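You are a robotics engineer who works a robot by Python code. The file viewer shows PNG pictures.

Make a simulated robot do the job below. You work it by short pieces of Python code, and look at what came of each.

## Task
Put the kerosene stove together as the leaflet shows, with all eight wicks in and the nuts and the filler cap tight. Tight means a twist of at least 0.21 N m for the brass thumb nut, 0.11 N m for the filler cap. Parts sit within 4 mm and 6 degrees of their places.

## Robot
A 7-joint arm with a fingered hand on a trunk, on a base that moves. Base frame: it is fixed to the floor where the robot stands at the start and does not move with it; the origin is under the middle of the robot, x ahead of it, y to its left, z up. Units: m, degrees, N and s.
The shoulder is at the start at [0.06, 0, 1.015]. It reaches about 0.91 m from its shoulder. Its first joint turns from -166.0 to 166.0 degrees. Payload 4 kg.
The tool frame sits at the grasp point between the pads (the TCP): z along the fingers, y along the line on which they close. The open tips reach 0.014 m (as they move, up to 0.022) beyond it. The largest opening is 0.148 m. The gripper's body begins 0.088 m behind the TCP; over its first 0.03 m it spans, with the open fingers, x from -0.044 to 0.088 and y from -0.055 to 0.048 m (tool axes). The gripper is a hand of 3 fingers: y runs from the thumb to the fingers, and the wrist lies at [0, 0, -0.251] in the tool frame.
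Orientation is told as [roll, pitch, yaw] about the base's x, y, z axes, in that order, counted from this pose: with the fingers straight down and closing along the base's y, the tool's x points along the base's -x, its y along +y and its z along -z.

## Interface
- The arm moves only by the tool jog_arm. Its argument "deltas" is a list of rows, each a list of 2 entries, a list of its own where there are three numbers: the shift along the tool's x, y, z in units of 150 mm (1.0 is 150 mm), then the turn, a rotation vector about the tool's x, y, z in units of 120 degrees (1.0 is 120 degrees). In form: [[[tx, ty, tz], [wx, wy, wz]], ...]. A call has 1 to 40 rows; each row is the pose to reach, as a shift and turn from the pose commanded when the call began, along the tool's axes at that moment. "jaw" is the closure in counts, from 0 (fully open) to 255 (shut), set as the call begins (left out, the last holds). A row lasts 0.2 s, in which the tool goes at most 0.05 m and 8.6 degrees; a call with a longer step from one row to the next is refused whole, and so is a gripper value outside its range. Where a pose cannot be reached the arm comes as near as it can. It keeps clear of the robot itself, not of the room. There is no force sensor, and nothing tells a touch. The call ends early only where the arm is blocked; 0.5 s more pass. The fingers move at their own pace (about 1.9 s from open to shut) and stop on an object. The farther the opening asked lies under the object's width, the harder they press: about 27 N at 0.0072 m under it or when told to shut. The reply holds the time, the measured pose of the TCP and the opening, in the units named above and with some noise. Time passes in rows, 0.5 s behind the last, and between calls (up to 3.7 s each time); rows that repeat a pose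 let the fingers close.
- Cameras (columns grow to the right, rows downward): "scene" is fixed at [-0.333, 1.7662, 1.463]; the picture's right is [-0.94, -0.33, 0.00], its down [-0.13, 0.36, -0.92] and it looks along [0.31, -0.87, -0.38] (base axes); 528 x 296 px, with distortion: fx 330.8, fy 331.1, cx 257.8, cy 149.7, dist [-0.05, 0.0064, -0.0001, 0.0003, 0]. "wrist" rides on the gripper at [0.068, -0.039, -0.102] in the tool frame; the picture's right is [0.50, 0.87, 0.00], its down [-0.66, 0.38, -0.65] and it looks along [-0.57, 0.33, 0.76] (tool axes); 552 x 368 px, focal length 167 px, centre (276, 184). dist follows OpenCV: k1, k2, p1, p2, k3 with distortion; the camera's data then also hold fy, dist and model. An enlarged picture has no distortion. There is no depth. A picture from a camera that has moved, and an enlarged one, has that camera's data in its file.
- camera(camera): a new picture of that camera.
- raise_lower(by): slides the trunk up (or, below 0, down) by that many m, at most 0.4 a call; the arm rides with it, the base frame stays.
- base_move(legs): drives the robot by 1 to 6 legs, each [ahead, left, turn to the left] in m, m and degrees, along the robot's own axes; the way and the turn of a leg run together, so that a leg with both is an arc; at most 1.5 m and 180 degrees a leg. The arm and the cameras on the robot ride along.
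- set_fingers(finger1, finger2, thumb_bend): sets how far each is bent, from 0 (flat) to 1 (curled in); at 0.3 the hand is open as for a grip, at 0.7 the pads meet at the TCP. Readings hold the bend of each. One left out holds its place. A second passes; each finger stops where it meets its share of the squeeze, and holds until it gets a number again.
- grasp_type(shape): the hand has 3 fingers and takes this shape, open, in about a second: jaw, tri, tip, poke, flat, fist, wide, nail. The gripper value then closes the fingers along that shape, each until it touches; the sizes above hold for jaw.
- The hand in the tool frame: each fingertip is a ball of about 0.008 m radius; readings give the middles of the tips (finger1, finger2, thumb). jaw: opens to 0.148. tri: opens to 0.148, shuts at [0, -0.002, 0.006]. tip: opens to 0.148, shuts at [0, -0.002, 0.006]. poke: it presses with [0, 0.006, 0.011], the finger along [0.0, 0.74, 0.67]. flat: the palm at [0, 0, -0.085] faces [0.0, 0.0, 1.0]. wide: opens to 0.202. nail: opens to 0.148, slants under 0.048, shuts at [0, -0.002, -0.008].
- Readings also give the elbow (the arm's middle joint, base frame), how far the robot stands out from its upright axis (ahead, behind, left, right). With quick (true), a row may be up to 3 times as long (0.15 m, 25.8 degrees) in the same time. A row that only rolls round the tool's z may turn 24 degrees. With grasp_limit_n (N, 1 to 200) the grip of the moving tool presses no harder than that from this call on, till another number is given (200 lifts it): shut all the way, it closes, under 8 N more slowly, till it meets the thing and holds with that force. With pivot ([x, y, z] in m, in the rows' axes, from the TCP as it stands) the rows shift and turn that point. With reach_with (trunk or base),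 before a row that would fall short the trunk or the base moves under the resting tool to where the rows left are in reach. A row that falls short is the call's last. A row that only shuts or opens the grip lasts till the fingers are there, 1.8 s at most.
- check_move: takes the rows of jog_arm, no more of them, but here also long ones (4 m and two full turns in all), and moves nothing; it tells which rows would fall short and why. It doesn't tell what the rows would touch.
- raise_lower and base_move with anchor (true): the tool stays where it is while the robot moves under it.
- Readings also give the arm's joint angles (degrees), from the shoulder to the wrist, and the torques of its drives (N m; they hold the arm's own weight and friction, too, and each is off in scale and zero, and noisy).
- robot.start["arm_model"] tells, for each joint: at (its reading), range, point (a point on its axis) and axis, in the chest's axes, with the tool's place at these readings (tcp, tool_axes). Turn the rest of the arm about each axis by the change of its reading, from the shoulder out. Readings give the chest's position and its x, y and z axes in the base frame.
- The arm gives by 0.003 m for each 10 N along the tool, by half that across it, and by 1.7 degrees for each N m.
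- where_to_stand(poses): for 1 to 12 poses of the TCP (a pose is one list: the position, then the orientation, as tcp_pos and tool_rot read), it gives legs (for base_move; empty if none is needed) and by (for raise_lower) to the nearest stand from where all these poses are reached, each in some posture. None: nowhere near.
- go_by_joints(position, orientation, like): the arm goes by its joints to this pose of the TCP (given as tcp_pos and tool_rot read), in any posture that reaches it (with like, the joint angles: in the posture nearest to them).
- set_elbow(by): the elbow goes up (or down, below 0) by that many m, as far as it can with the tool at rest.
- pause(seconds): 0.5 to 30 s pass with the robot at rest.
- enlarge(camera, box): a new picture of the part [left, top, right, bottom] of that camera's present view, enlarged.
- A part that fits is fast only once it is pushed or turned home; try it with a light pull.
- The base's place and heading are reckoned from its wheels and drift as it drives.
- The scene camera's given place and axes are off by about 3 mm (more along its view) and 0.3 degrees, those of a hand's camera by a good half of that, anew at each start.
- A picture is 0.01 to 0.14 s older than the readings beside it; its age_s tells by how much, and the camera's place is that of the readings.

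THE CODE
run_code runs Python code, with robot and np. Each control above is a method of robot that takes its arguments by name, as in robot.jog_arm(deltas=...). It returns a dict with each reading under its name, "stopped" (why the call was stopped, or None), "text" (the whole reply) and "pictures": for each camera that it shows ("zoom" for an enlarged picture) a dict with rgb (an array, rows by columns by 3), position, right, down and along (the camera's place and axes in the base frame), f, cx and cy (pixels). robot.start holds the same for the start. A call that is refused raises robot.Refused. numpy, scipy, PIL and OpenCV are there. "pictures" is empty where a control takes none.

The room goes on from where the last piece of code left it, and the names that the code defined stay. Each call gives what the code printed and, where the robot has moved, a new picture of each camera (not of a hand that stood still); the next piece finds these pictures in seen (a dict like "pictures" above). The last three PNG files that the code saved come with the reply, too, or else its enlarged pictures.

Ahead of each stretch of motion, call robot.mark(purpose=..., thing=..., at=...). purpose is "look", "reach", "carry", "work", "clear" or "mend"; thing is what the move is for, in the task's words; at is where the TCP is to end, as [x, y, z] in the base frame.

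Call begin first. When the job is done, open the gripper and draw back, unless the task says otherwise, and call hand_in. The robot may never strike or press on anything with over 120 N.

Request:
begin()

```text
The code runs in /workdir/runs/start0.
clock: 0.0
tcp_pos: [0.4095, -0.0151, 1.1051]
tool_rot: [-0.1, 0.0, 0.0]
width: 0.1479
shape: jaw
bend: [0.3, 0.3, 0.3]
fingertips: [[0.0711, 0.0409, 0.0059], [-0.0706, 0.0409, 0.0054], [-0.0007, -0.0816, 0.0063]]
joint angles: [-0.1, -2.0, -2.3, 97.8, -0.1, 84.2, -92.2]
joint torques: [0.02, -5.36, 0.9, -8.52, 0.13, 0.08, 0.06]
elbow: [0.0871, -0.0024, 1.3519]
trunk travel left (down, up): [-0.45, 0.14]
robot x, y, heading: [0.0, 0.0032, 0.1]
stands out: [0.493, 0.285, 0.335, 0.261]
chest position: [0.0006, 0.0008, 1.0154]
chest axes: [[1.0, 0.0, 0.0], [0.0, 1.0, -0.0001], [0.0, 0.0001, 1.0]]
at 0 s; pictures: scene, wrist
```

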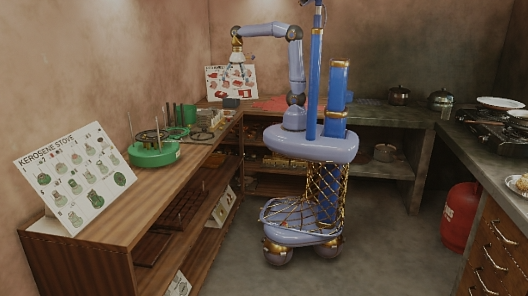

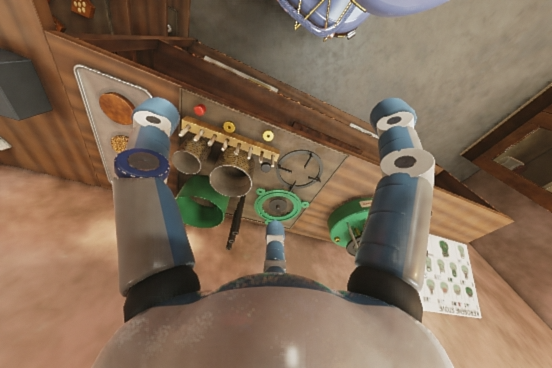

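```python
from PIL import Image
import cv2
def save(p,name,s=1):
    im=Image.fromarray(p['rgb'])
    if s!=1: im=im.resize((int(im.width*s),int(im.height*s)),Image.LANCZOS)
    im.save(name)
print(robot.start.keys())
print(robot.start['arm_model'])
r=robot.enlarge(camera='scene',box=[10,115,142,240]); p=r['pictures']['zoom']; print(p['rgb'].shape, {k:v for k,v in p.items() if k!='rgb'}); save(p,'a.png',2)
r=robot.enlarge(camera='scene',box=[115,90,245,180]); p=r['pictures']['zoom']; save(p,'b.png',2)
r=robot.enlarge(camera='wrist',box=[160,90,340,260]); p=r['pictures']['zoom']; save(p,'c.png',2)
print(r['text'])
```

```text
dict_keys(['stopped', 'text', 'clock', 'tcp_pos', 'tool_rot', 'width', 'shape', 'bend', 'fingertips', 'joint angles', 'joint torques', 'elbow', 'trunk travel left (down, up)', 'robot x, y, heading', 'stands out', 'chest position', 'chest axes', 'pictures', 'arm_model'])
{'at': [-0.1, -2.0, -2.28, 97.78, -0.08, 84.21, -92.17], 'range': [[-164.0, 164.0], [-84.0, 118.0], [-147.0, 147.0], [2.0, 147.0], [-164.0, 164.0], [-115.0, 115.0], [-172.0, 172.0]], 'point': [[0.06, -0.0001, -0.1617], [0.06, -0.0001, 0.0002], [0.0565, -0.0001, 0.1011], [0.0847, -0.0015, 0.3379], [0.1913, -0.0056, 0.3638], [0.4099, -0.0139, 0.3416], [0.4099, -0.0139, 0.2716]], 'axis': [[0.0, 0.0001, -1.0], [-0.0018, 1.0, 0.0001], [-0.0348, -0.0001, 0.9994], [0.038, 0.9993, 0.0015], [0.9942, -0.0377, -0.1008], [0.0379, 0.9993, 0.0001], [0.0001, 0.0001, -1.0]], 'slides': [False, False, False, False, False, False, False], 'tcp': [0.4099, -0.0139, 0.0909], 'tool_axes': [[-1.0, -0.0001, -0.0001], [-0.0001, 1.0, 0.0001], [0.0001, 0.0001, -1.0]]}
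(296, 528, 3) {'position': array([-0.333 ,  1.7662,  1.463 ]), 'right': array([-0.9434, -0.3316,  0.    ]), 'down': array([-0.1272,  0.362 , -0.9235]), 'along': array([ 0.3062, -0.8712, -0.3837]), 'f': 760.4, 'cx': 651.5, 'cy': 81.9, 'age_s': 0.093}
2.17 times; it has an f, cx and cy of its own
at 0 s; pictures: a.png, b.png, c.png
```

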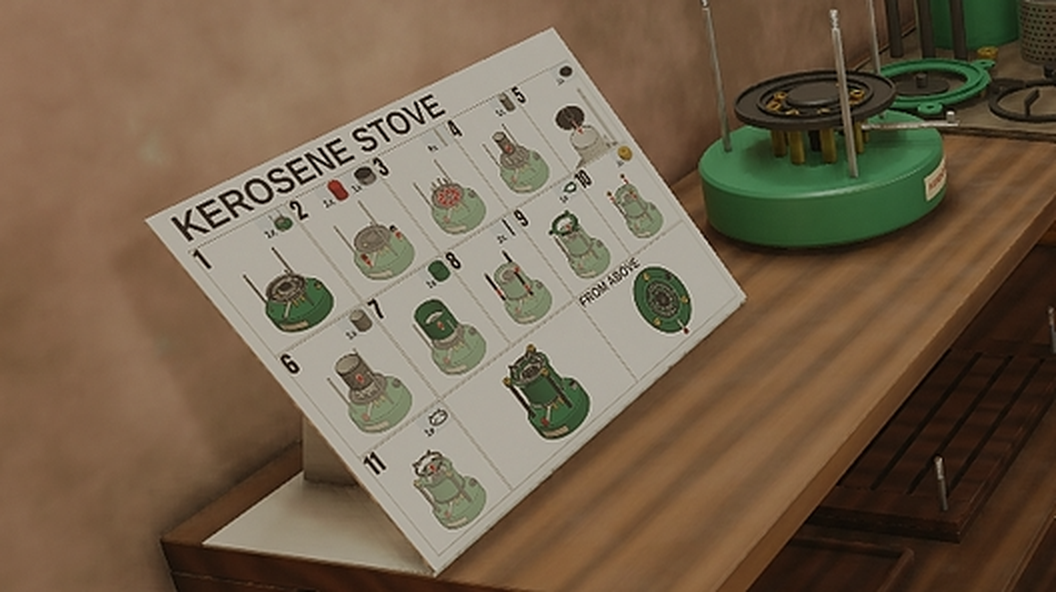

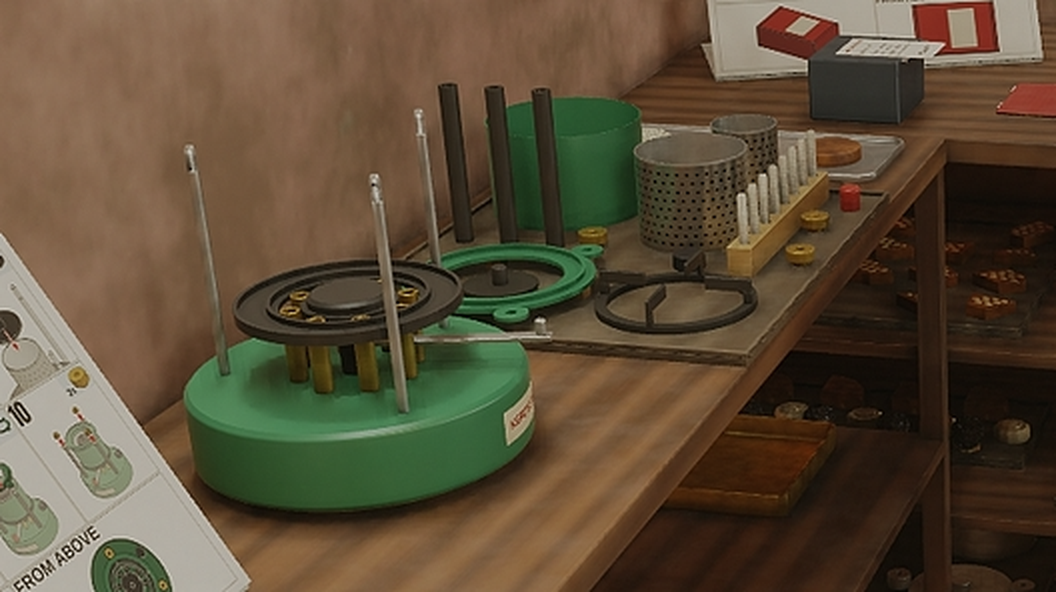

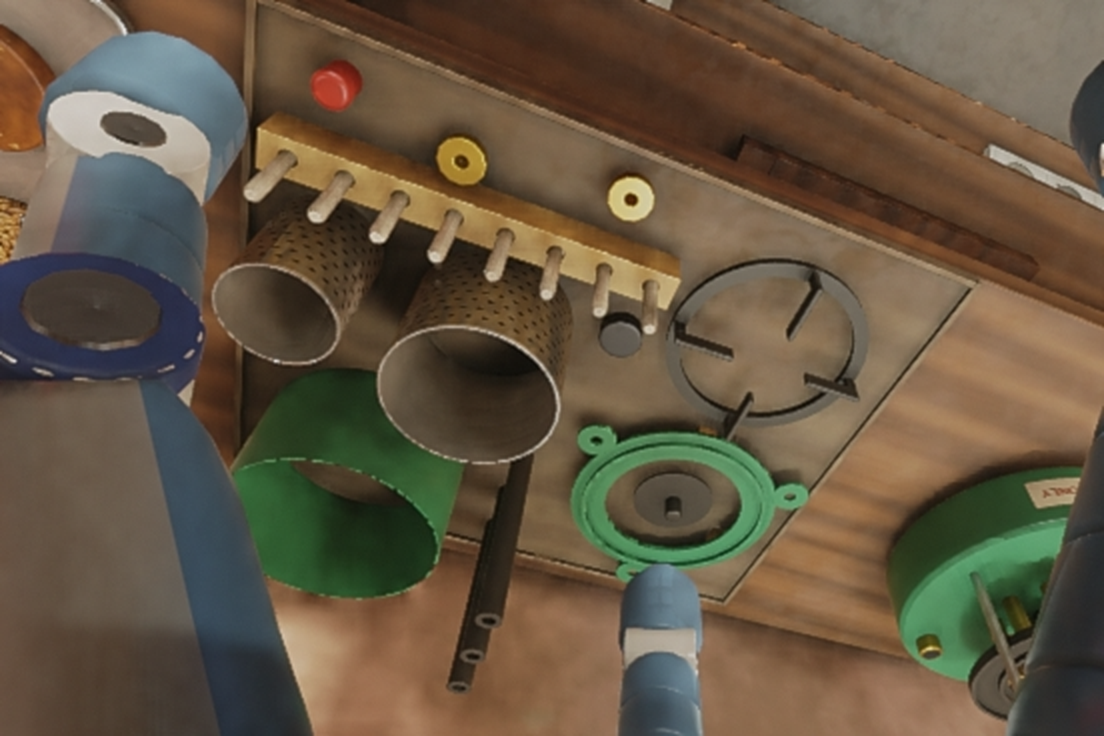

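```python
def zoom(cam,box):
    r=robot.enlarge(camera=cam,box=box); return r['pictures']['zoom']
Z={}
for n,b in zip('abc',[[15,140,103,190],[55,115,143,165],[30,175,118,225]]):
    p=zoom('scene',b); Z[n]=p; save(p,n+'.png',2.5)
```

```text
at 0 s; pictures: a.png, b.png, c.png
```

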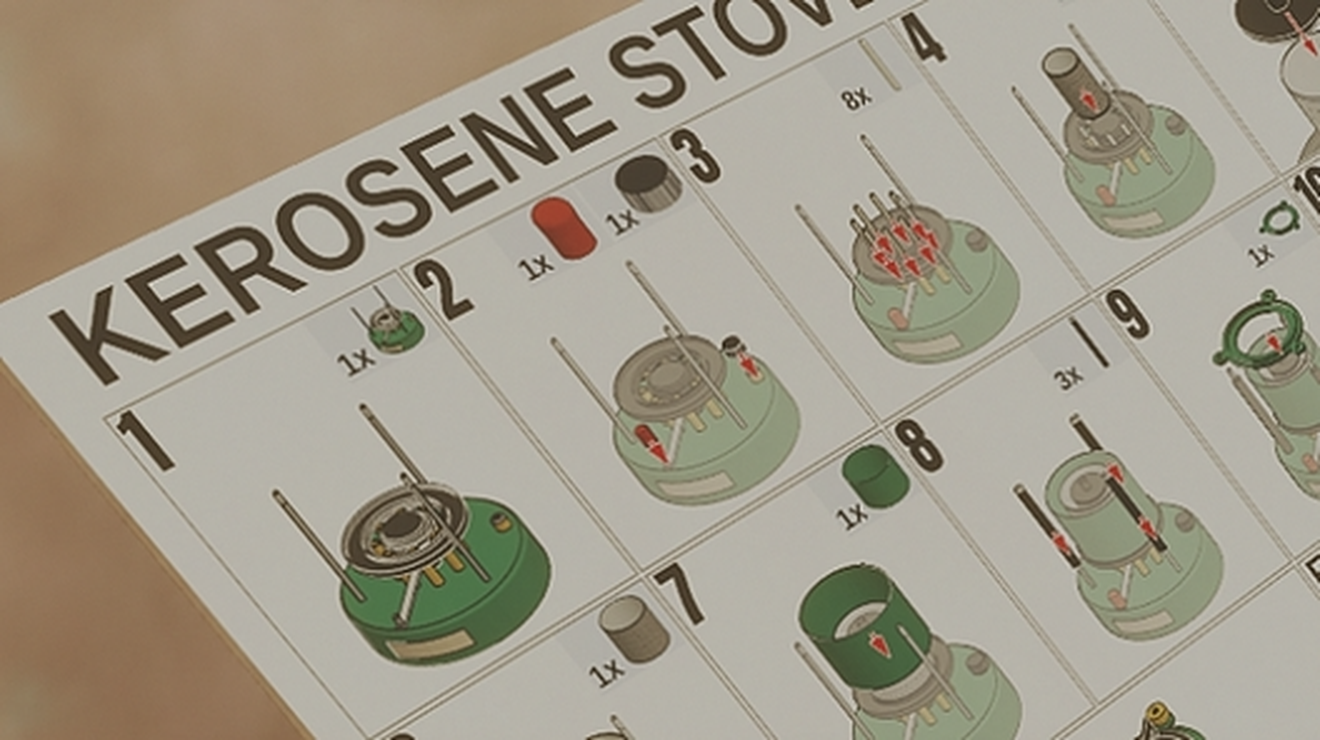

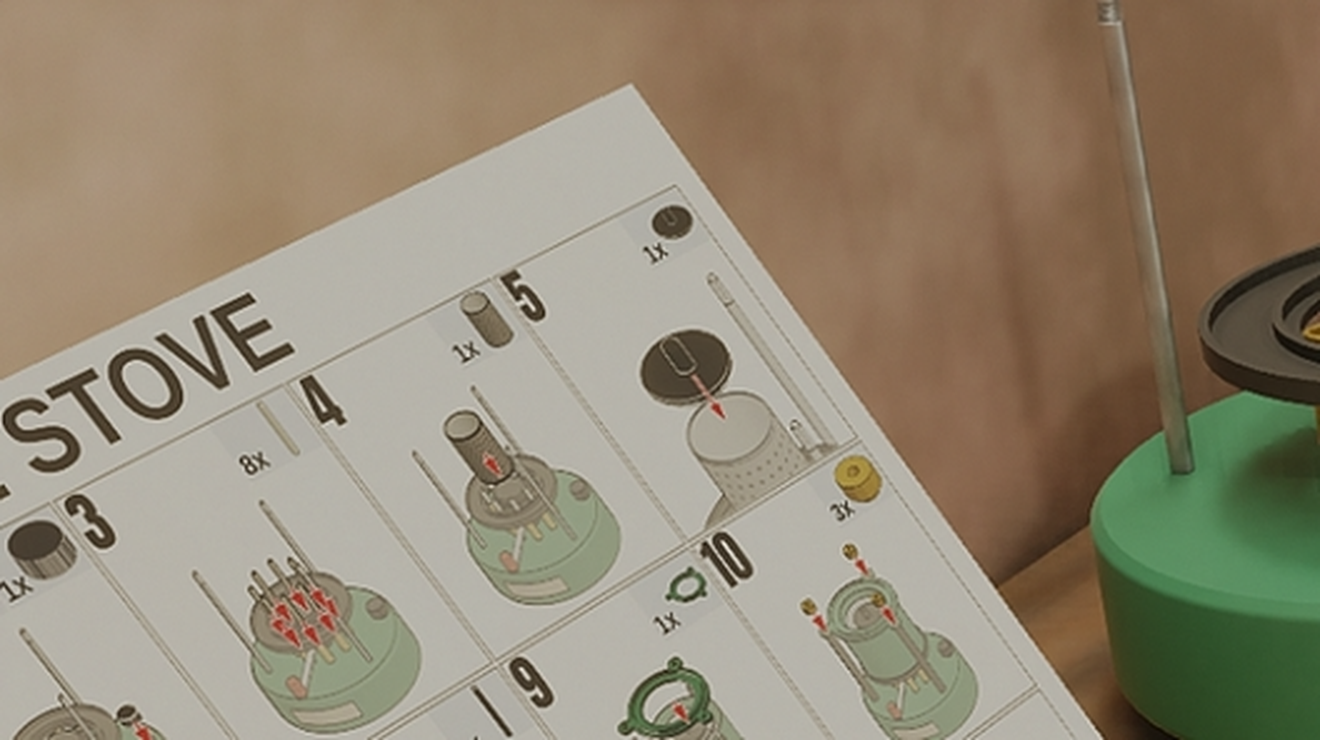

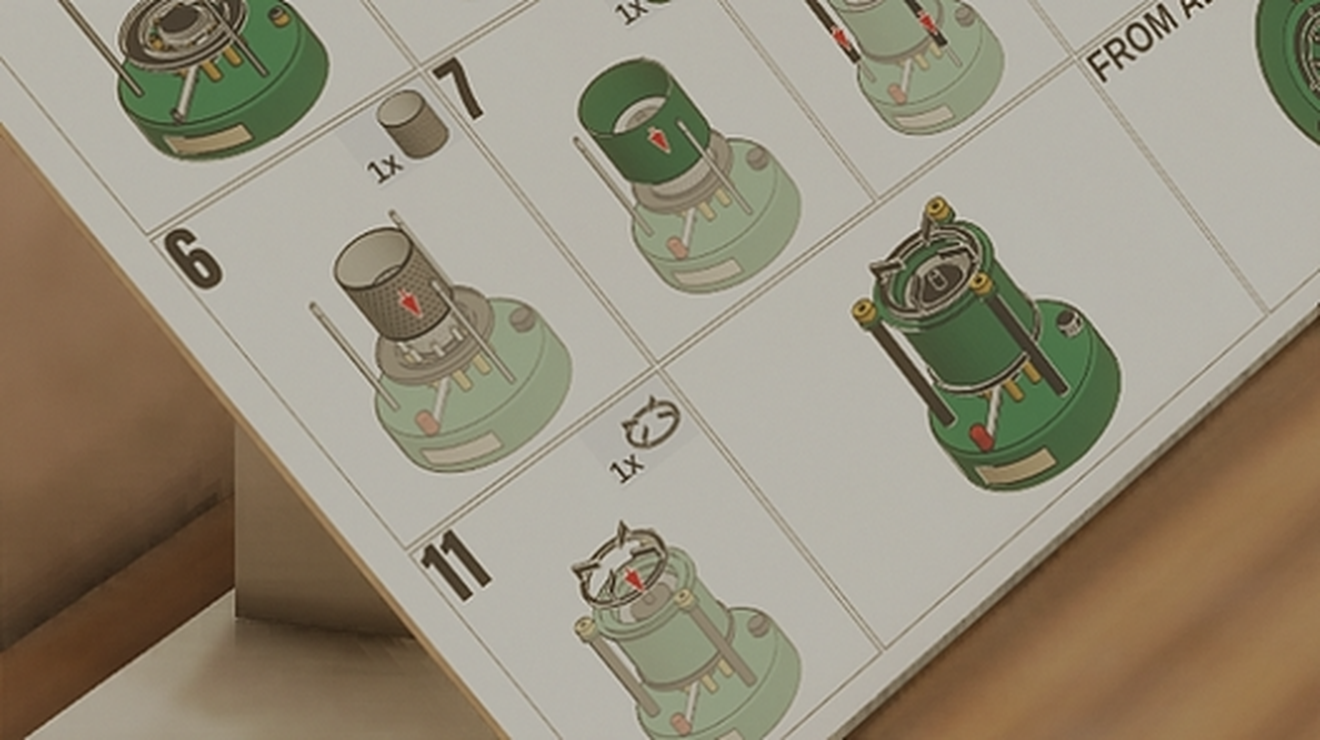

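```python
for n,b in zip('abc',[[60,155,148,205],[110,120,198,170],[155,98,243,148]]):
    p=zoom('scene',b); Z[n+'2']=p; save(p,n+'.png',2.5); print({k:v for k,v in p.items() if k!='rgb'})
```

```text
{'position': array([-0.333 ,  1.7662,  1.463 ]), 'right': array([-0.9434, -0.3316,  0.    ]), 'down': array([-0.1272,  0.362 , -0.9235]), 'along': array([ 0.3062, -0.8712, -0.3837]), 'f': 1912.0, 'cx': 1166.3, 'cy': -30.4, 'age_s': 0.093}
{'position': array([-0.333 ,  1.7662,  1.463 ]), 'right': array([-0.9434, -0.3316,  0.    ]), 'down': array([-0.1272,  0.362 , -0.9235]), 'along': array([ 0.3062, -0.8712, -0.3837]), 'f': 1941.3, 'cx': 878.1, 'cy': 175.9, 'age_s': 0.093}
{'position': array([-0.333 ,  1.7662,  1.463 ]), 'right': array([-0.9434, -0.3316,  0.    ]), 'down': array([-0.1272,  0.362 , -0.9235]), 'along': array([ 0.3062, -0.8712, -0.3837]), 'f': 1951.3, 'cx': 612.6, 'cy': 306.3, 'age_s': 0.093}
at 0 s; pictures: a.png, b.png, c.png
```

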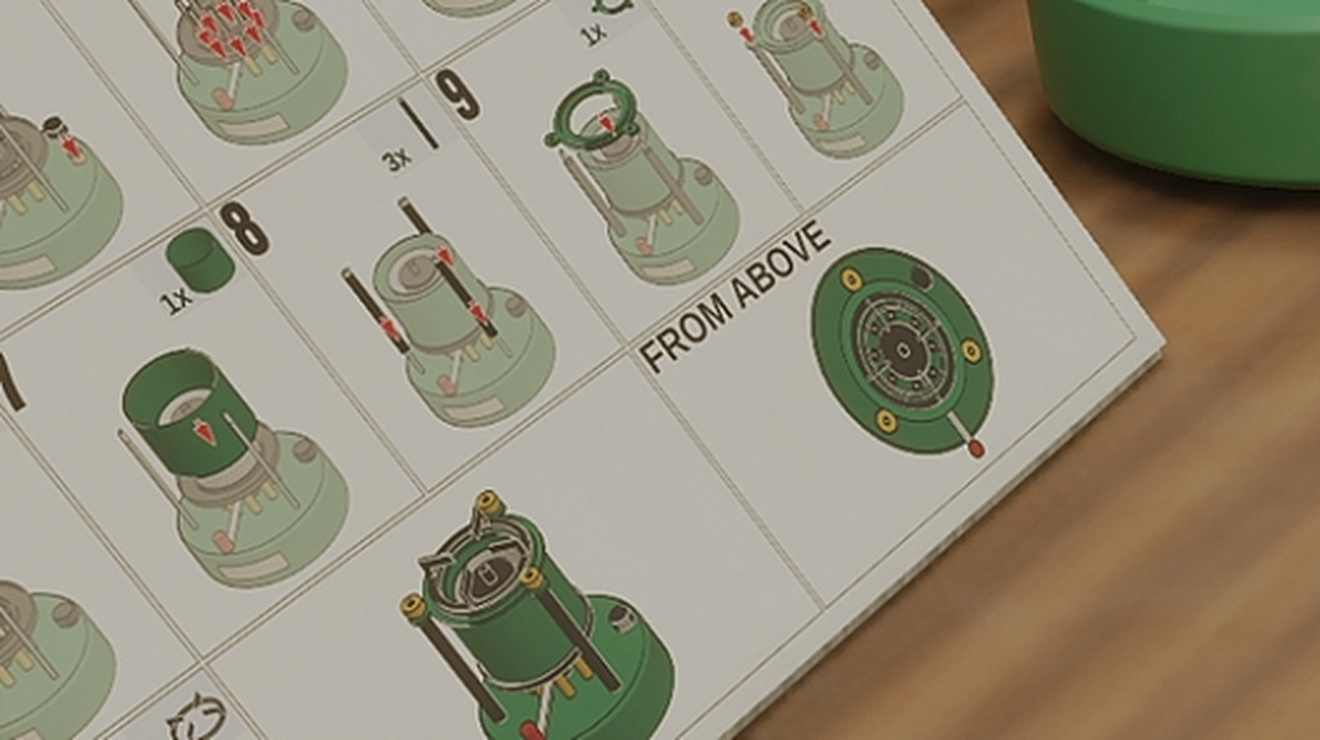

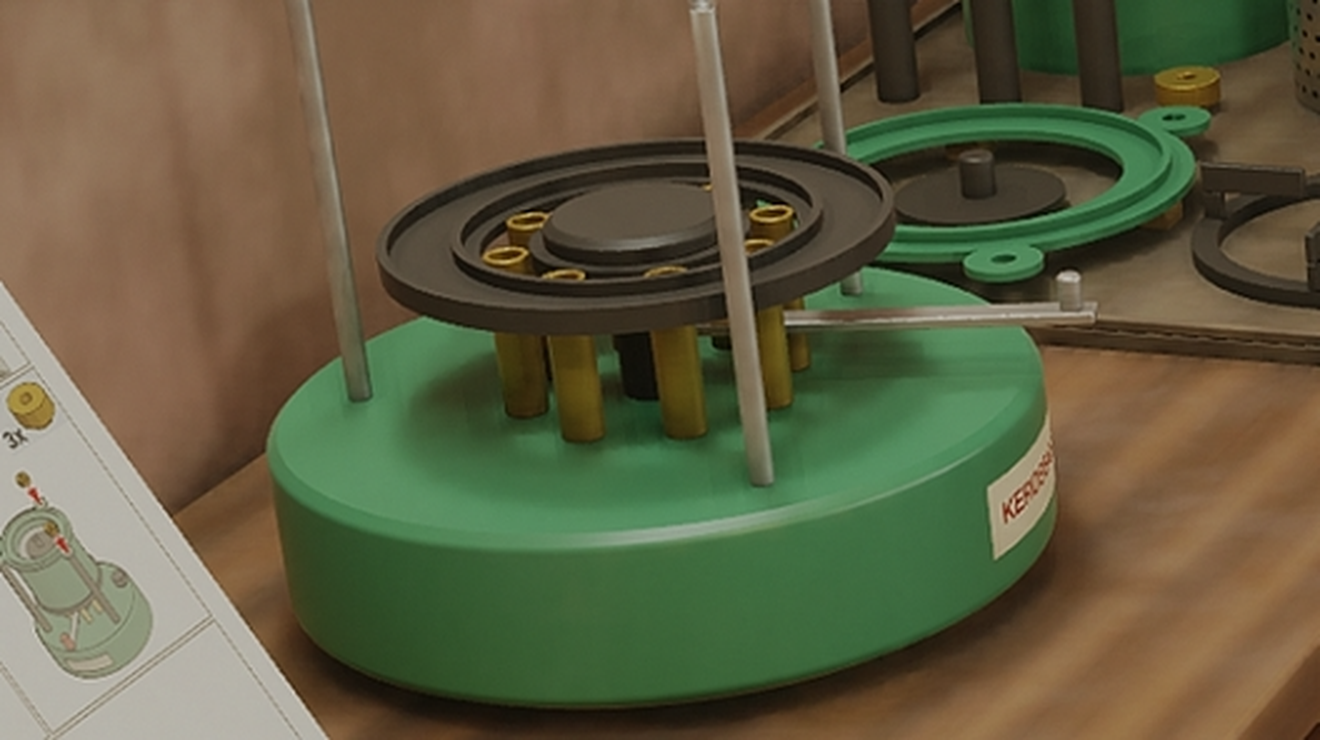

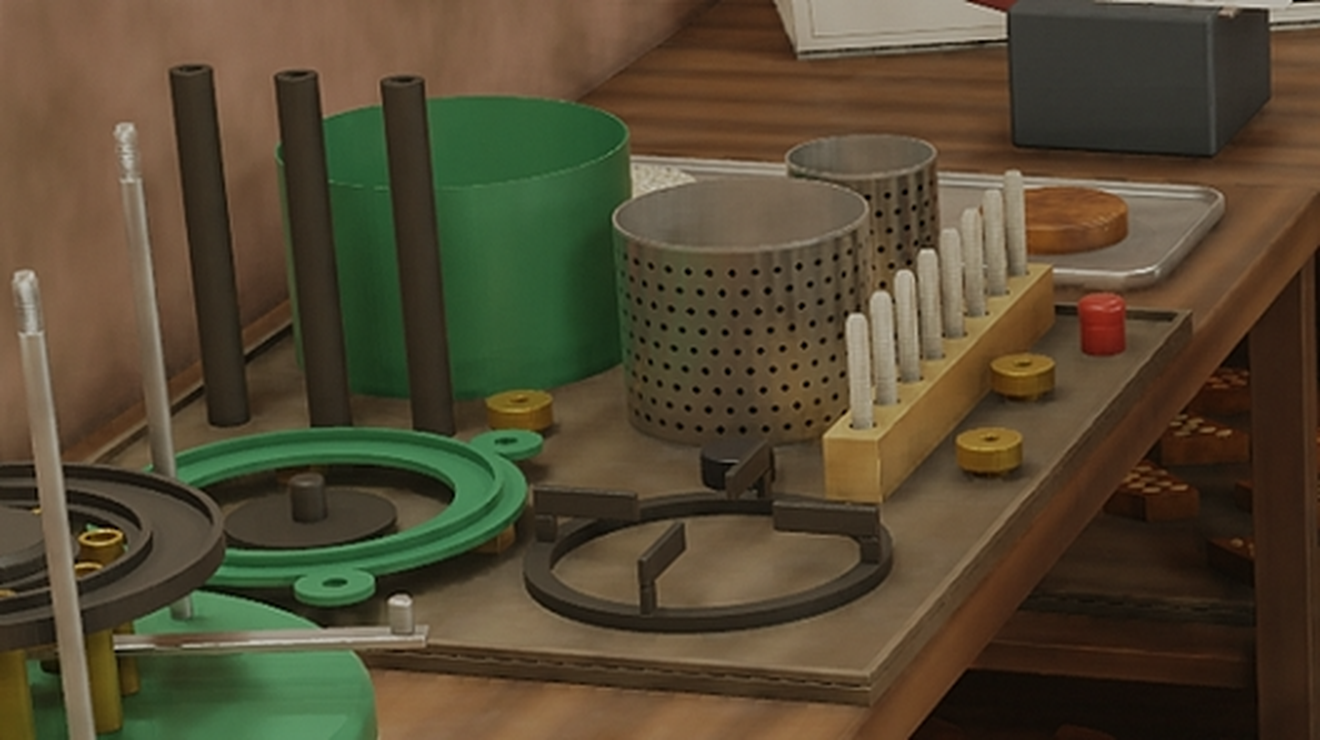

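```python
import pickle,os
print(os.getcwd())
for n,b in zip('abc',[[170,95,262,156],[240,140,332,230],[310,185,402,260]]):
    p=zoom('wrist',b); Z['w0'+n]=p; save(p,n+'.png',2); print({k:v for k,v in p.items() if k!='rgb'})
print({k:v for k,v in robot.start['pictures']['wrist'].items() if k!='rgb'})
```

```text
/workdir/runs/start0
{'position': array([ 0.3425, -0.0515,  1.2084]), 'right': array([-4.998e-01,  8.661e-01, -2.000e-04]), 'down': array([0.6554, 0.3783, 0.6536]), 'along': array([ 0.5663,  0.3266, -0.7568]), 'f': 1001.1, 'cx': 636.0, 'cy': 535.0, 'age_s': 0.027}
{'position': array([ 0.3425, -0.0515,  1.2084]), 'right': array([-4.998e-01,  8.661e-01, -2.000e-04]), 'down': array([0.6554, 0.3783, 0.6536]), 'along': array([ 0.5663,  0.3266, -0.7568]), 'f': 682.2, 'cx': 235.1, 'cy': 179.9, 'age_s': 0.027}
{'position': array([ 0.3425, -0.0515,  1.2084]), 'right': array([-4.998e-01,  8.661e-01, -2.000e-04]), 'down': array([0.6554, 0.3783, 0.6536]), 'along': array([ 0.5663,  0.3266, -0.7568]), 'f': 818.6, 'cx': -116.5, 'cy': -4.9, 'age_s': 0.027}
{'position': array([ 0.3425, -0.0515,  1.2084]), 'right': array([-4.998e-01,  8.661e-01, -2.000e-04]), 'down': array([0.6554, 0.3783, 0.6536]), 'along': array([ 0.5663,  0.3266, -0.7568]), 'f': 166.8, 'cx': 276.0, 'cy': 184.0, 'age_s': 0.027}
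at 0 s; pictures: a.png, b.png, c.png
```

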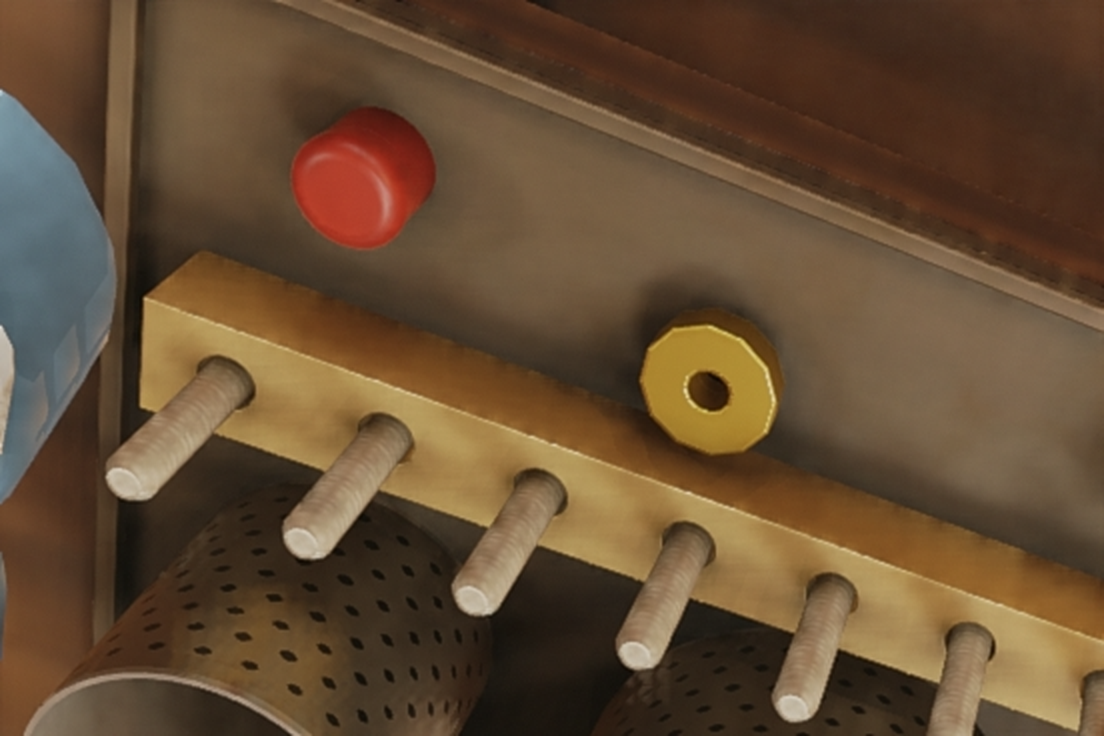

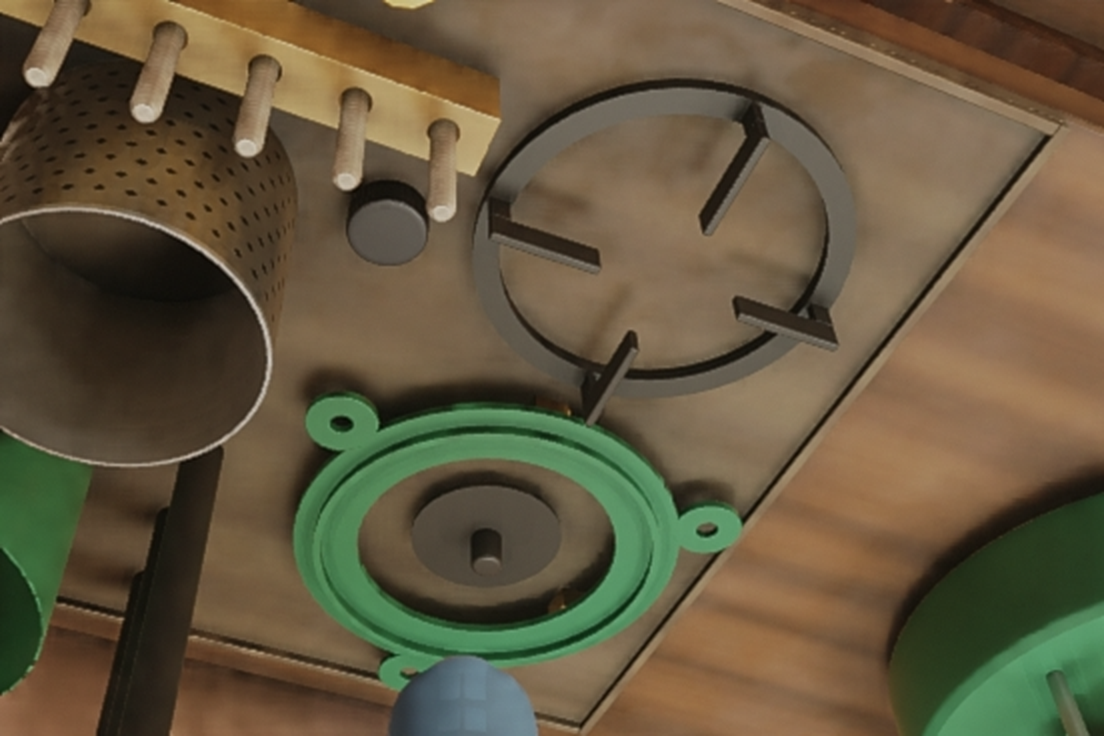

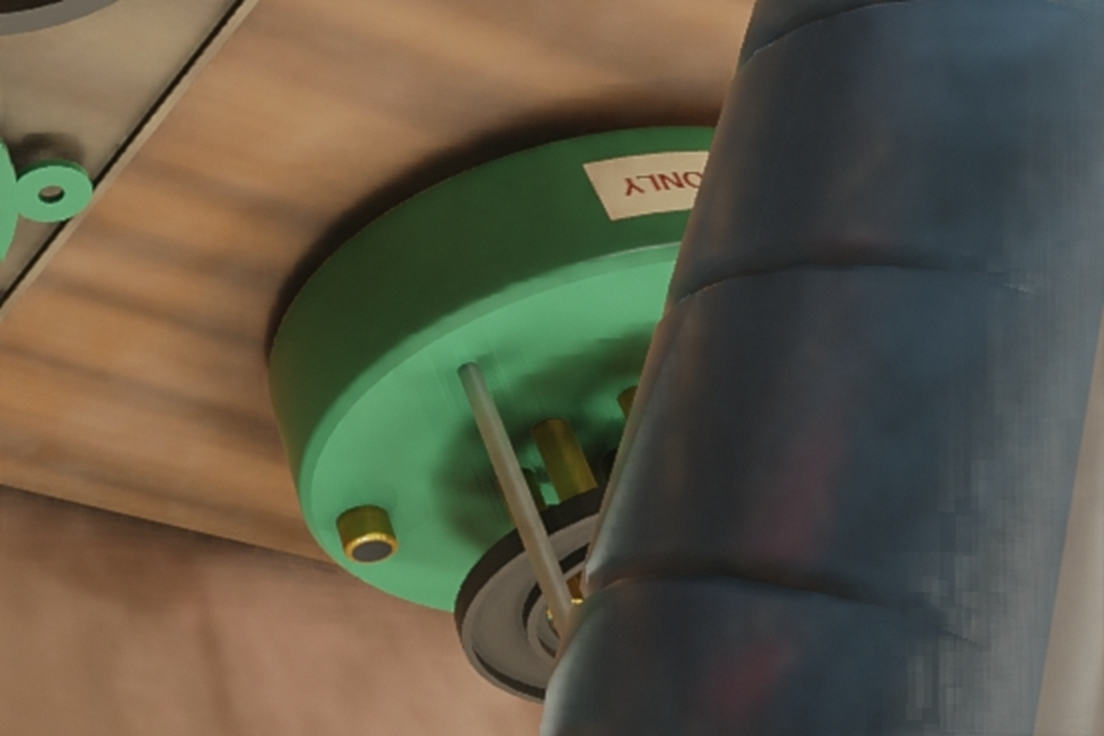

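```python
np.set_printoptions(precision=4,suppress=True,linewidth=150)
from scipy.spatial.transform import Rotation as Rot
from scipy.optimize import least_squares
def ray(p,u,v,s=1):
    d=np.array(p['right'])*(u/s-p['cx'])/p['f']+np.array(p['down'])*(v/s-p['cy'])/p['f']+np.array(p['along'])
    return np.array(p['position']),d/np.linalg.norm(d)
def tri(rs):
    A=np.zeros((3,3));b=np.zeros(3)
    for o,d in rs:
        M=np.eye(3)-np.outer(d,d);A+=M;b+=M@o
    X=np.linalg.solve(A,b)
    return X,[round(float(np.linalg.norm(np.cross(X-o,d)))*1000,1) for o,d in rs]
def onz(r,z):
    o,d=r; return o+d*(z-o[2])/d[2]
def proj(p,X,s=1):
    D=np.array(X)-p['position']; z=D@p['along']
    return np.stack([(D@p['right']/z*p['f']+p['cx'])*s,(D@p['down']/z*p['f']+p['cy'])*s],-1)
S=lambda u,v:ray(Z['c2'],u,v,2.5); S2=lambda u,v:ray(Z['b2'],u,v,2.5)
A=lambda u,v:ray(Z['w0a'],u,v,2); B=lambda u,v:ray(Z['w0b'],u,v,2); C=lambda u,v:ray(Z['w0c'],u,v,2)
for n,rs in dict(knob=[S(1102,302),A(343,192)],nutA=[S(1022,362),A(708,390)],w1=[S(1013,173),A(128,484)],w8=[S(856,317),B(441,213)],
  disc=[S(307,480),B(487,566)],ear1=[S(506,440),B(340,424)],ear2=[S(335,582),B(707,529)],cap=[S(735,455),B(387,232)],
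  traycorner=[S(872,683),B(1060,127)],blockc=[S(880,441),B(500,117)],blockb=[S(882,502),B(499,78)],w8hole=[S(863,427),B(444,133)],
  rodbase=[S2(852,290),C(469,371)]).items(): print(n,*tri(rs))
```

```text
knob [ 0.5371 -0.1411  0.8181] [3.3, 3.3]
nutA [ 0.543  -0.0692  0.811 ] [3.6, 3.6]
w1 [ 0.5826 -0.1508  0.8699] [3.8, 3.8]
w8 [0.5551 0.06   0.8677] [3.5, 3.5]
disc [0.7398 0.1854 0.8167] [3.5, 3.5]
ear1 [0.7027 0.0943 0.8085] [3.8, 3.8]
ear2 [0.6797 0.2618 0.8075] [3.5, 3.5]
cap [0.6109 0.0675 0.8044] [3.4, 3.4]
traycorner [0.4577 0.2532 0.7937] [1.4, 1.4]
blockc [0.5407 0.0733 0.8207] [3.1, 3.1]
blockb [0.541  0.0735 0.7945] [3.2, 3.2]
w8hole [0.5549 0.0603 0.821 ] [3.1, 3.1]
rodbase [0.6424 0.4132 0.8532] [2.9, 2.9]
at 0 s; pictures: none, as the robot has not moved
```

```python
for n,b,s in zip('abc',[[200,20,288,92],[210,110,400,280],[105,100,215,175]],[2.5,2.5,2.5]):
    p=zoom('scene',b); Z[n+'3']=p; save(p,n+'.png',s)
```

```text
at 0 s; pictures: a.png, b.png, c.png
```

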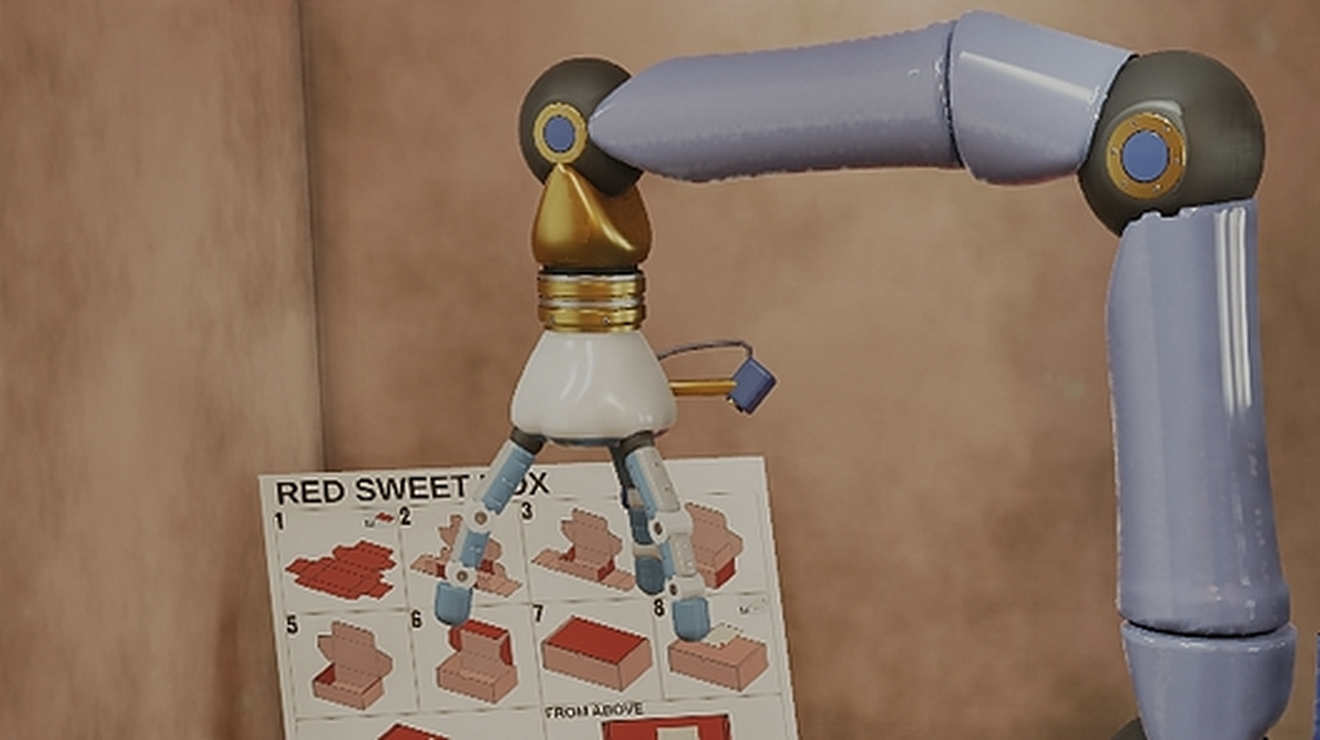

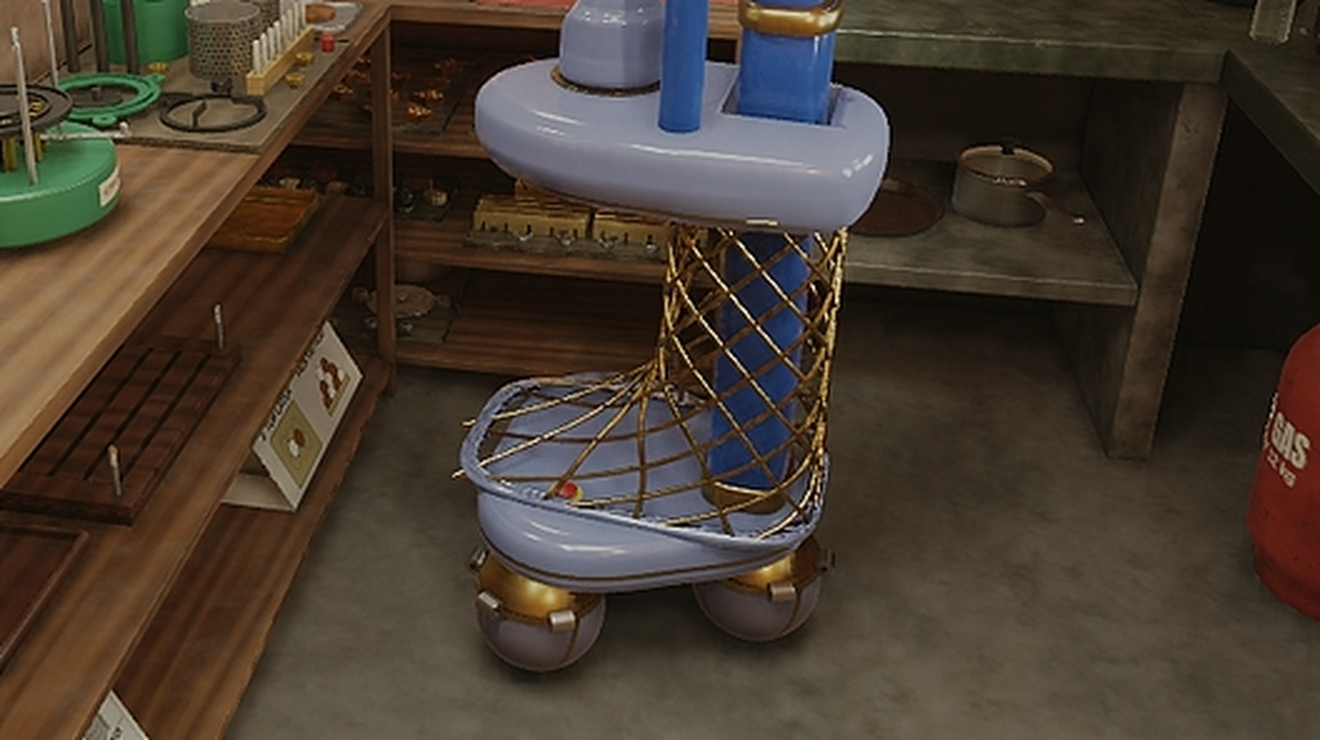

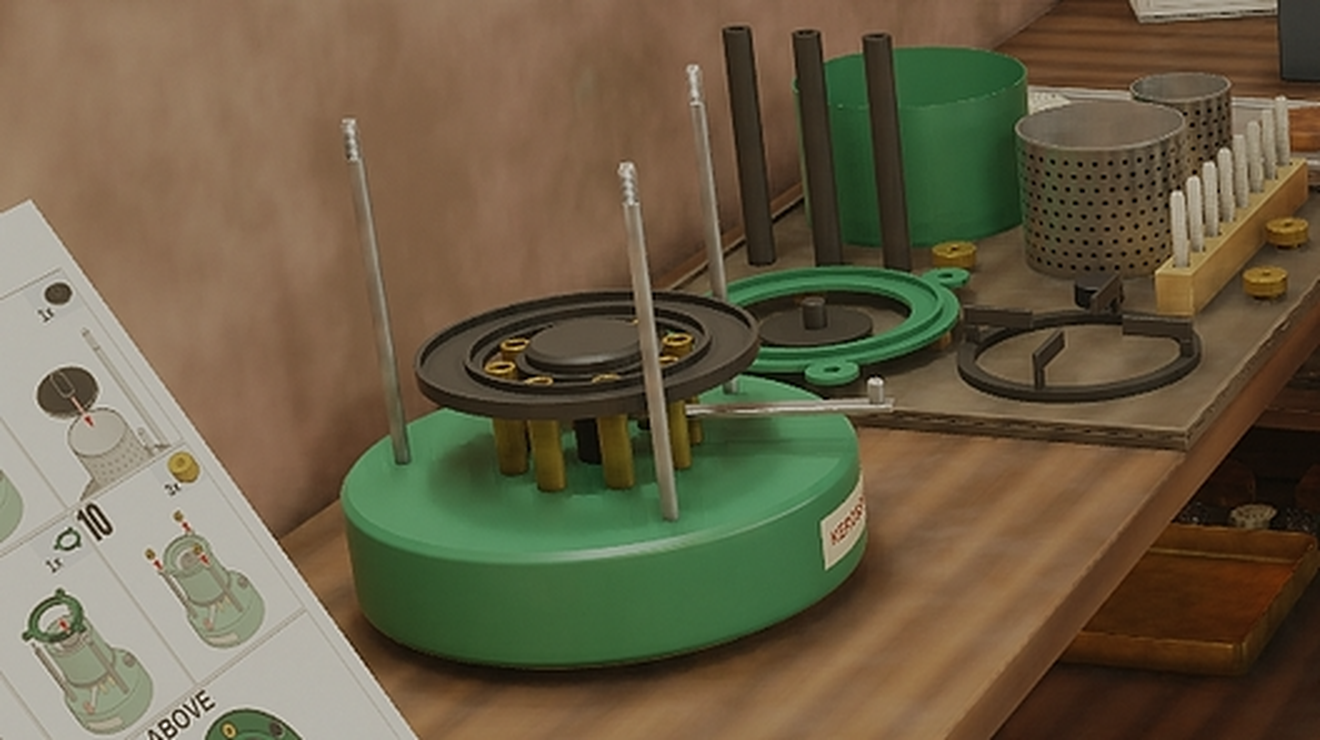

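```python
S3=lambda u,v:ray(Z['c3'],u,v,2.5)
def height(base,r):
    o,d=r; t=((base[:2]-o[:2])@d[:2])/(d[:2]@d[:2]); return o+d*t
zt=0.853
rods=[]
for b,t in [((402,461),(349,121)),((671,517),(627,165)),((732,390),(694,68))]:
    P=onz(S3(*b),zt); T=height(P,S3(*t)); rods.append(P); print(P,T)
c=np.mean(rods,0); print('centre',c,[np.linalg.norm(p-c) for p in rods])
print('plate top',height(c,S2(634,213)))
zt=0.794
for n,b,t in [('sp1',(228,420),(191,68)),('sp2',(330,425),(296,75)),('sp3',(433,430),(402,80)),('drum',(468,355),(453,141)),('outer',(748,412),(740,214)),('nutC',(520,428),(519,398)),('nutB',(989,468),(989,437))]:
    P=onz(S(*b),zt); T=height(P,S(*t)); print(n,P,T)
print('edge',onz(S3(1185,452),0.79),onz(S3(945,738),0.79),onz(S(1192,318),0.79))
print('filler',onz(C(372,549),0.868))
for z in (0.89,0.9): print('pin',onz(S2(1069,275),z))
print('trivet',onz(S(708,555),0.80))
p=Z['b3']
print('wheel',onz(ray(p,540,615,2.5),0.075),onz(ray(p,757,590,2.5),0.075))
print('tips',proj(Z['a3'],np.array([[0.4095-0.071,-0.015+0.041,1.099],[0.4095+0.071,-0.015+0.041,1.099],[0.4095,-0.015-0.082,1.099]]),2.5))
```

```text
[0.7466 0.5489 0.853 ] [0.7465 0.5488 1.0298]
[0.5766 0.5654 0.853 ] [0.5769 0.5656 1.0295]
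[0.6476 0.4075 0.853 ] [0.6482 0.4079 1.0289]
centre [0.6569 0.5073 0.853 ] [np.float64(0.09885389236793835), np.float64(0.09915957631663326), np.float64(0.10021189181432959)]
plate top [0.6581 0.5082 0.9148]
sp1 [0.8595 0.0671 0.794 ] [0.8592 0.0669 0.949 ]
sp2 [0.8144 0.0584 0.794 ] [0.8141 0.0582 0.9478]
sp3 [0.7691 0.0496 0.794 ] [0.7688 0.0494 0.9474]
drum [ 0.8097 -0.0474  0.794 ] [ 0.8084 -0.0483  0.8925]
outer [ 0.6533 -0.0169  0.794 ] [ 0.6515 -0.0179  0.8826]
nutC [0.7353 0.0349 0.794 ] [0.7348 0.0346 0.8075]
nutB [0.5231 0.0159 0.794 ] [0.5226 0.0156 0.8077]
edge [0.4543 0.2671 0.79  ] [0.3998 0.6205 0.79  ] [ 0.5304 -0.218   0.79  ]
filler [0.7285 0.4432 0.868 ]
pin [0.528  0.4546 0.89  ]
pin [0.513  0.4775 0.9   ]
trivet [0.5752 0.1639 0.8   ]
wheel [0.0981 0.1583 0.075 ] [-0.1916 -0.0022  0.075 ]
tips [[699.5367 642.1352]
 [465.9601 625.9275]
 [661.9771 596.1307]]
at 0 s; pictures: none, as the robot has not moved
```

```python
p=Z['b3']
def ony(r,y):
    o,d=r; return o+d*(y-o[1])/d[1]
for nm,uv in [('lattice1',(455,474)),('lattice2',(462,425)),('chest',(474,110)),('basefront',(478,505))]:
    print(nm,[ony(ray(p,*uv,2.5),y) for y in (0.2,0.1,0,-0.1)])
th=np.radians(8.8); TU=np.array([np.cos(th),np.sin(th),0]); TV=np.array([-np.sin(th),np.cos(th),0])
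uv=lambda P:np.round([P@TU,P@TV,P[2]],3)
print('floor edge',uv(onz(ray(p,233,738,2.5),0.0)),uv(onz(ray(p,396,392,2.5),0.0)))
print('back edge',uv(onz(S3(285,533),0.79)),uv(onz(S(600,85),0.79)),uv(onz(S(715,2),0.79)))
print('front',uv(onz(S3(1185,452),0.79)),uv(onz(S3(945,738),0.79)),uv(onz(S(1192,318),0.79)))
r=robot.where_to_stand(poses=[[0.537,-0.141,0.81,0,0,0],[0.7466,0.549,1.18,0,0,0],[0.86,0.067,0.95,0,0,0],[0.81,-0.047,0.9,0,0,0]])
print(r)
p=zoom('scene',[130,170,290,296]); Z['d']=p; save(p,'a.png',2.5)
p=zoom('scene',[270,0,360,60]); save(p,'b.png',2)
```

```text
lattice1 [array([0.2145, 0.2   , 0.319 ]), array([0.2495, 0.1   , 0.246 ]), array([0.2845, 0.    , 0.173 ]), array([ 0.3194, -0.1   ,  0.0999])]
lattice2 [array([0.2045, 0.2   , 0.4007]), array([0.2388, 0.1   , 0.3329]), array([0.2731, 0.    , 0.2651]), array([ 0.3074, -0.1   ,  0.1972])]
chest [array([0.1899, 0.2   , 0.8593]), array([0.2233, 0.1   , 0.8208]), array([0.2567, 0.    , 0.7823]), array([ 0.2901, -0.1   ,  0.7437])]
basefront [array([0.1806, 0.2   , 0.2755]), array([0.2134, 0.1   , 0.1997]), array([0.2462, 0.    , 0.1239]), array([ 0.279 , -0.1   ,  0.0481])]
floor edge [0.512 0.378 0.   ] [ 0.49  -0.541  0.   ]
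back edge [0.92  0.391 0.79 ] [ 0.91  -0.648  0.79 ] [ 0.912 -0.838  0.79 ]
front [0.49  0.194 0.79 ] [0.49  0.552 0.79 ] [ 0.491 -0.297  0.79 ]
{'stopped': None, 'text': 'legs: [[0.225, 0.3, 0.0]]\nby: 0.1', 'legs': [[0.225, 0.3, 0.0]], 'by': 0.1, 'pictures': {}}
at 0 s; pictures: scene, wrist, a.png, b.png
```

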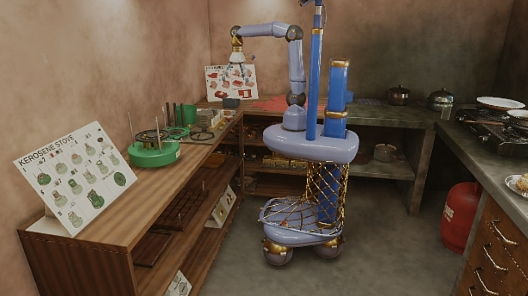

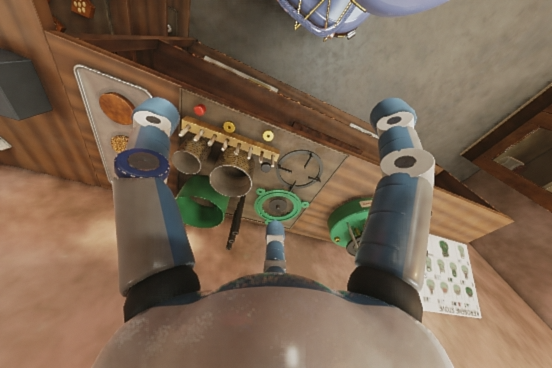

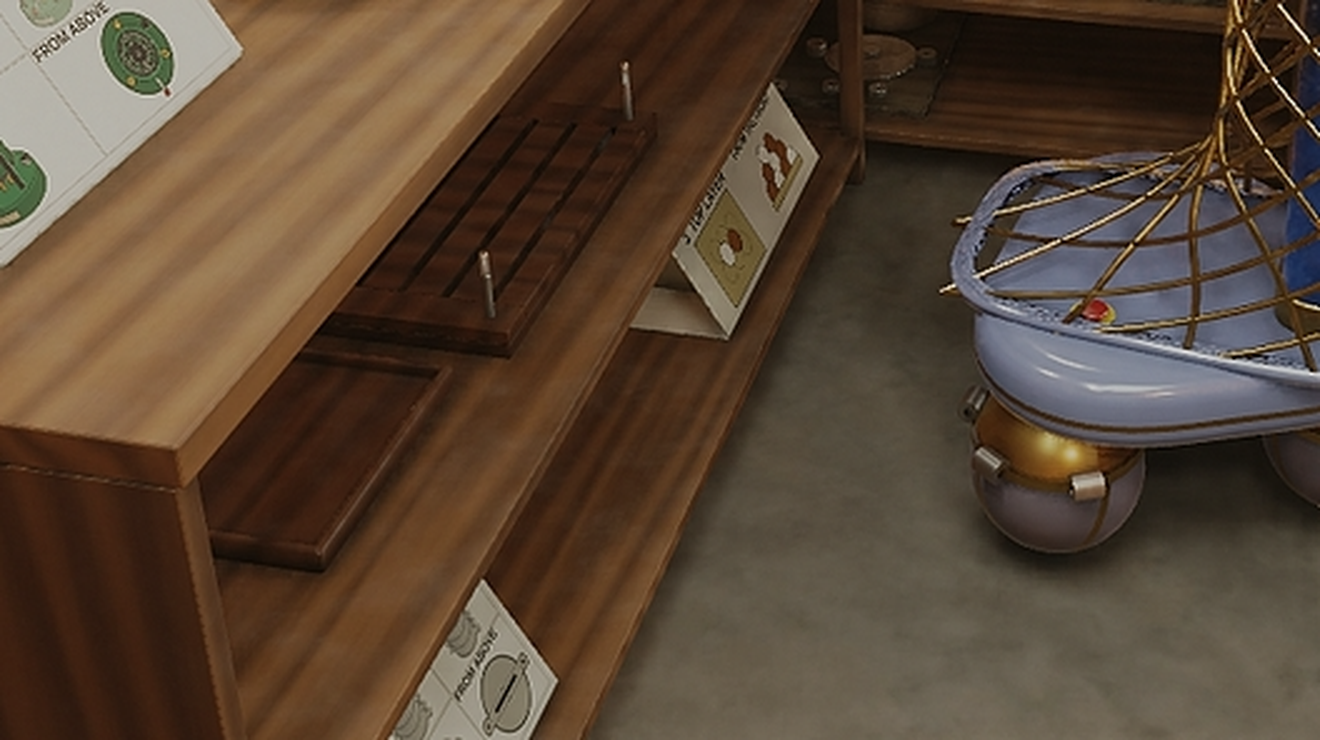

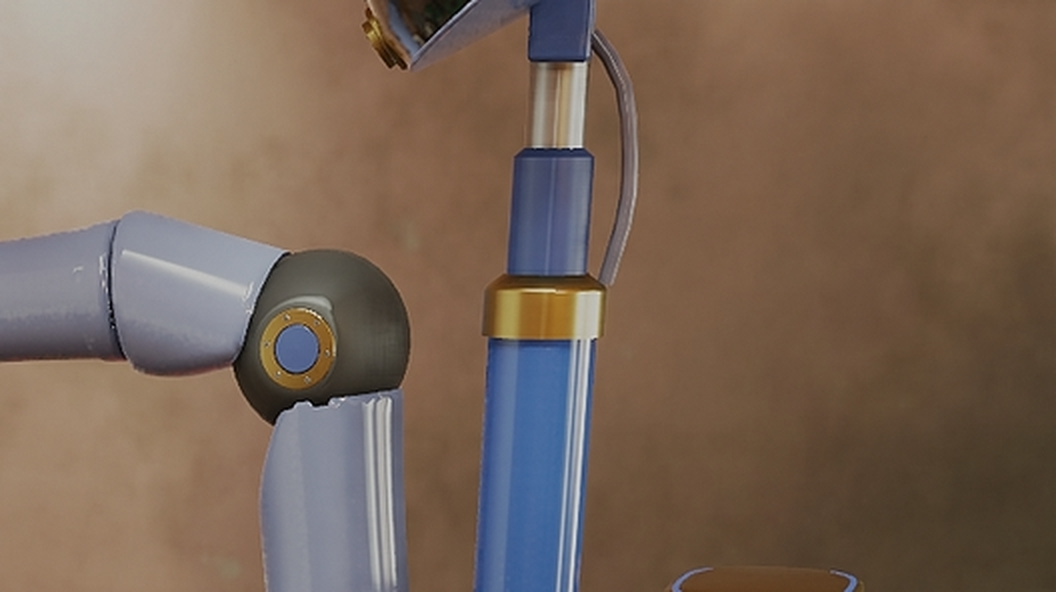

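```python
p=zoom('wrist',[270,0,450,90]); Z['w0d']=p; save(p,'a.png',2)
p=zoom('wrist',[165,135,275,235]); Z['w0e']=p; save(p,'b.png',2)
p=zoom('wrist',[215,105,307,166]); Z['w0f']=p; save(p,'c.png',2)
```

```text
at 0 s; pictures: a.png, b.png, c.png
```

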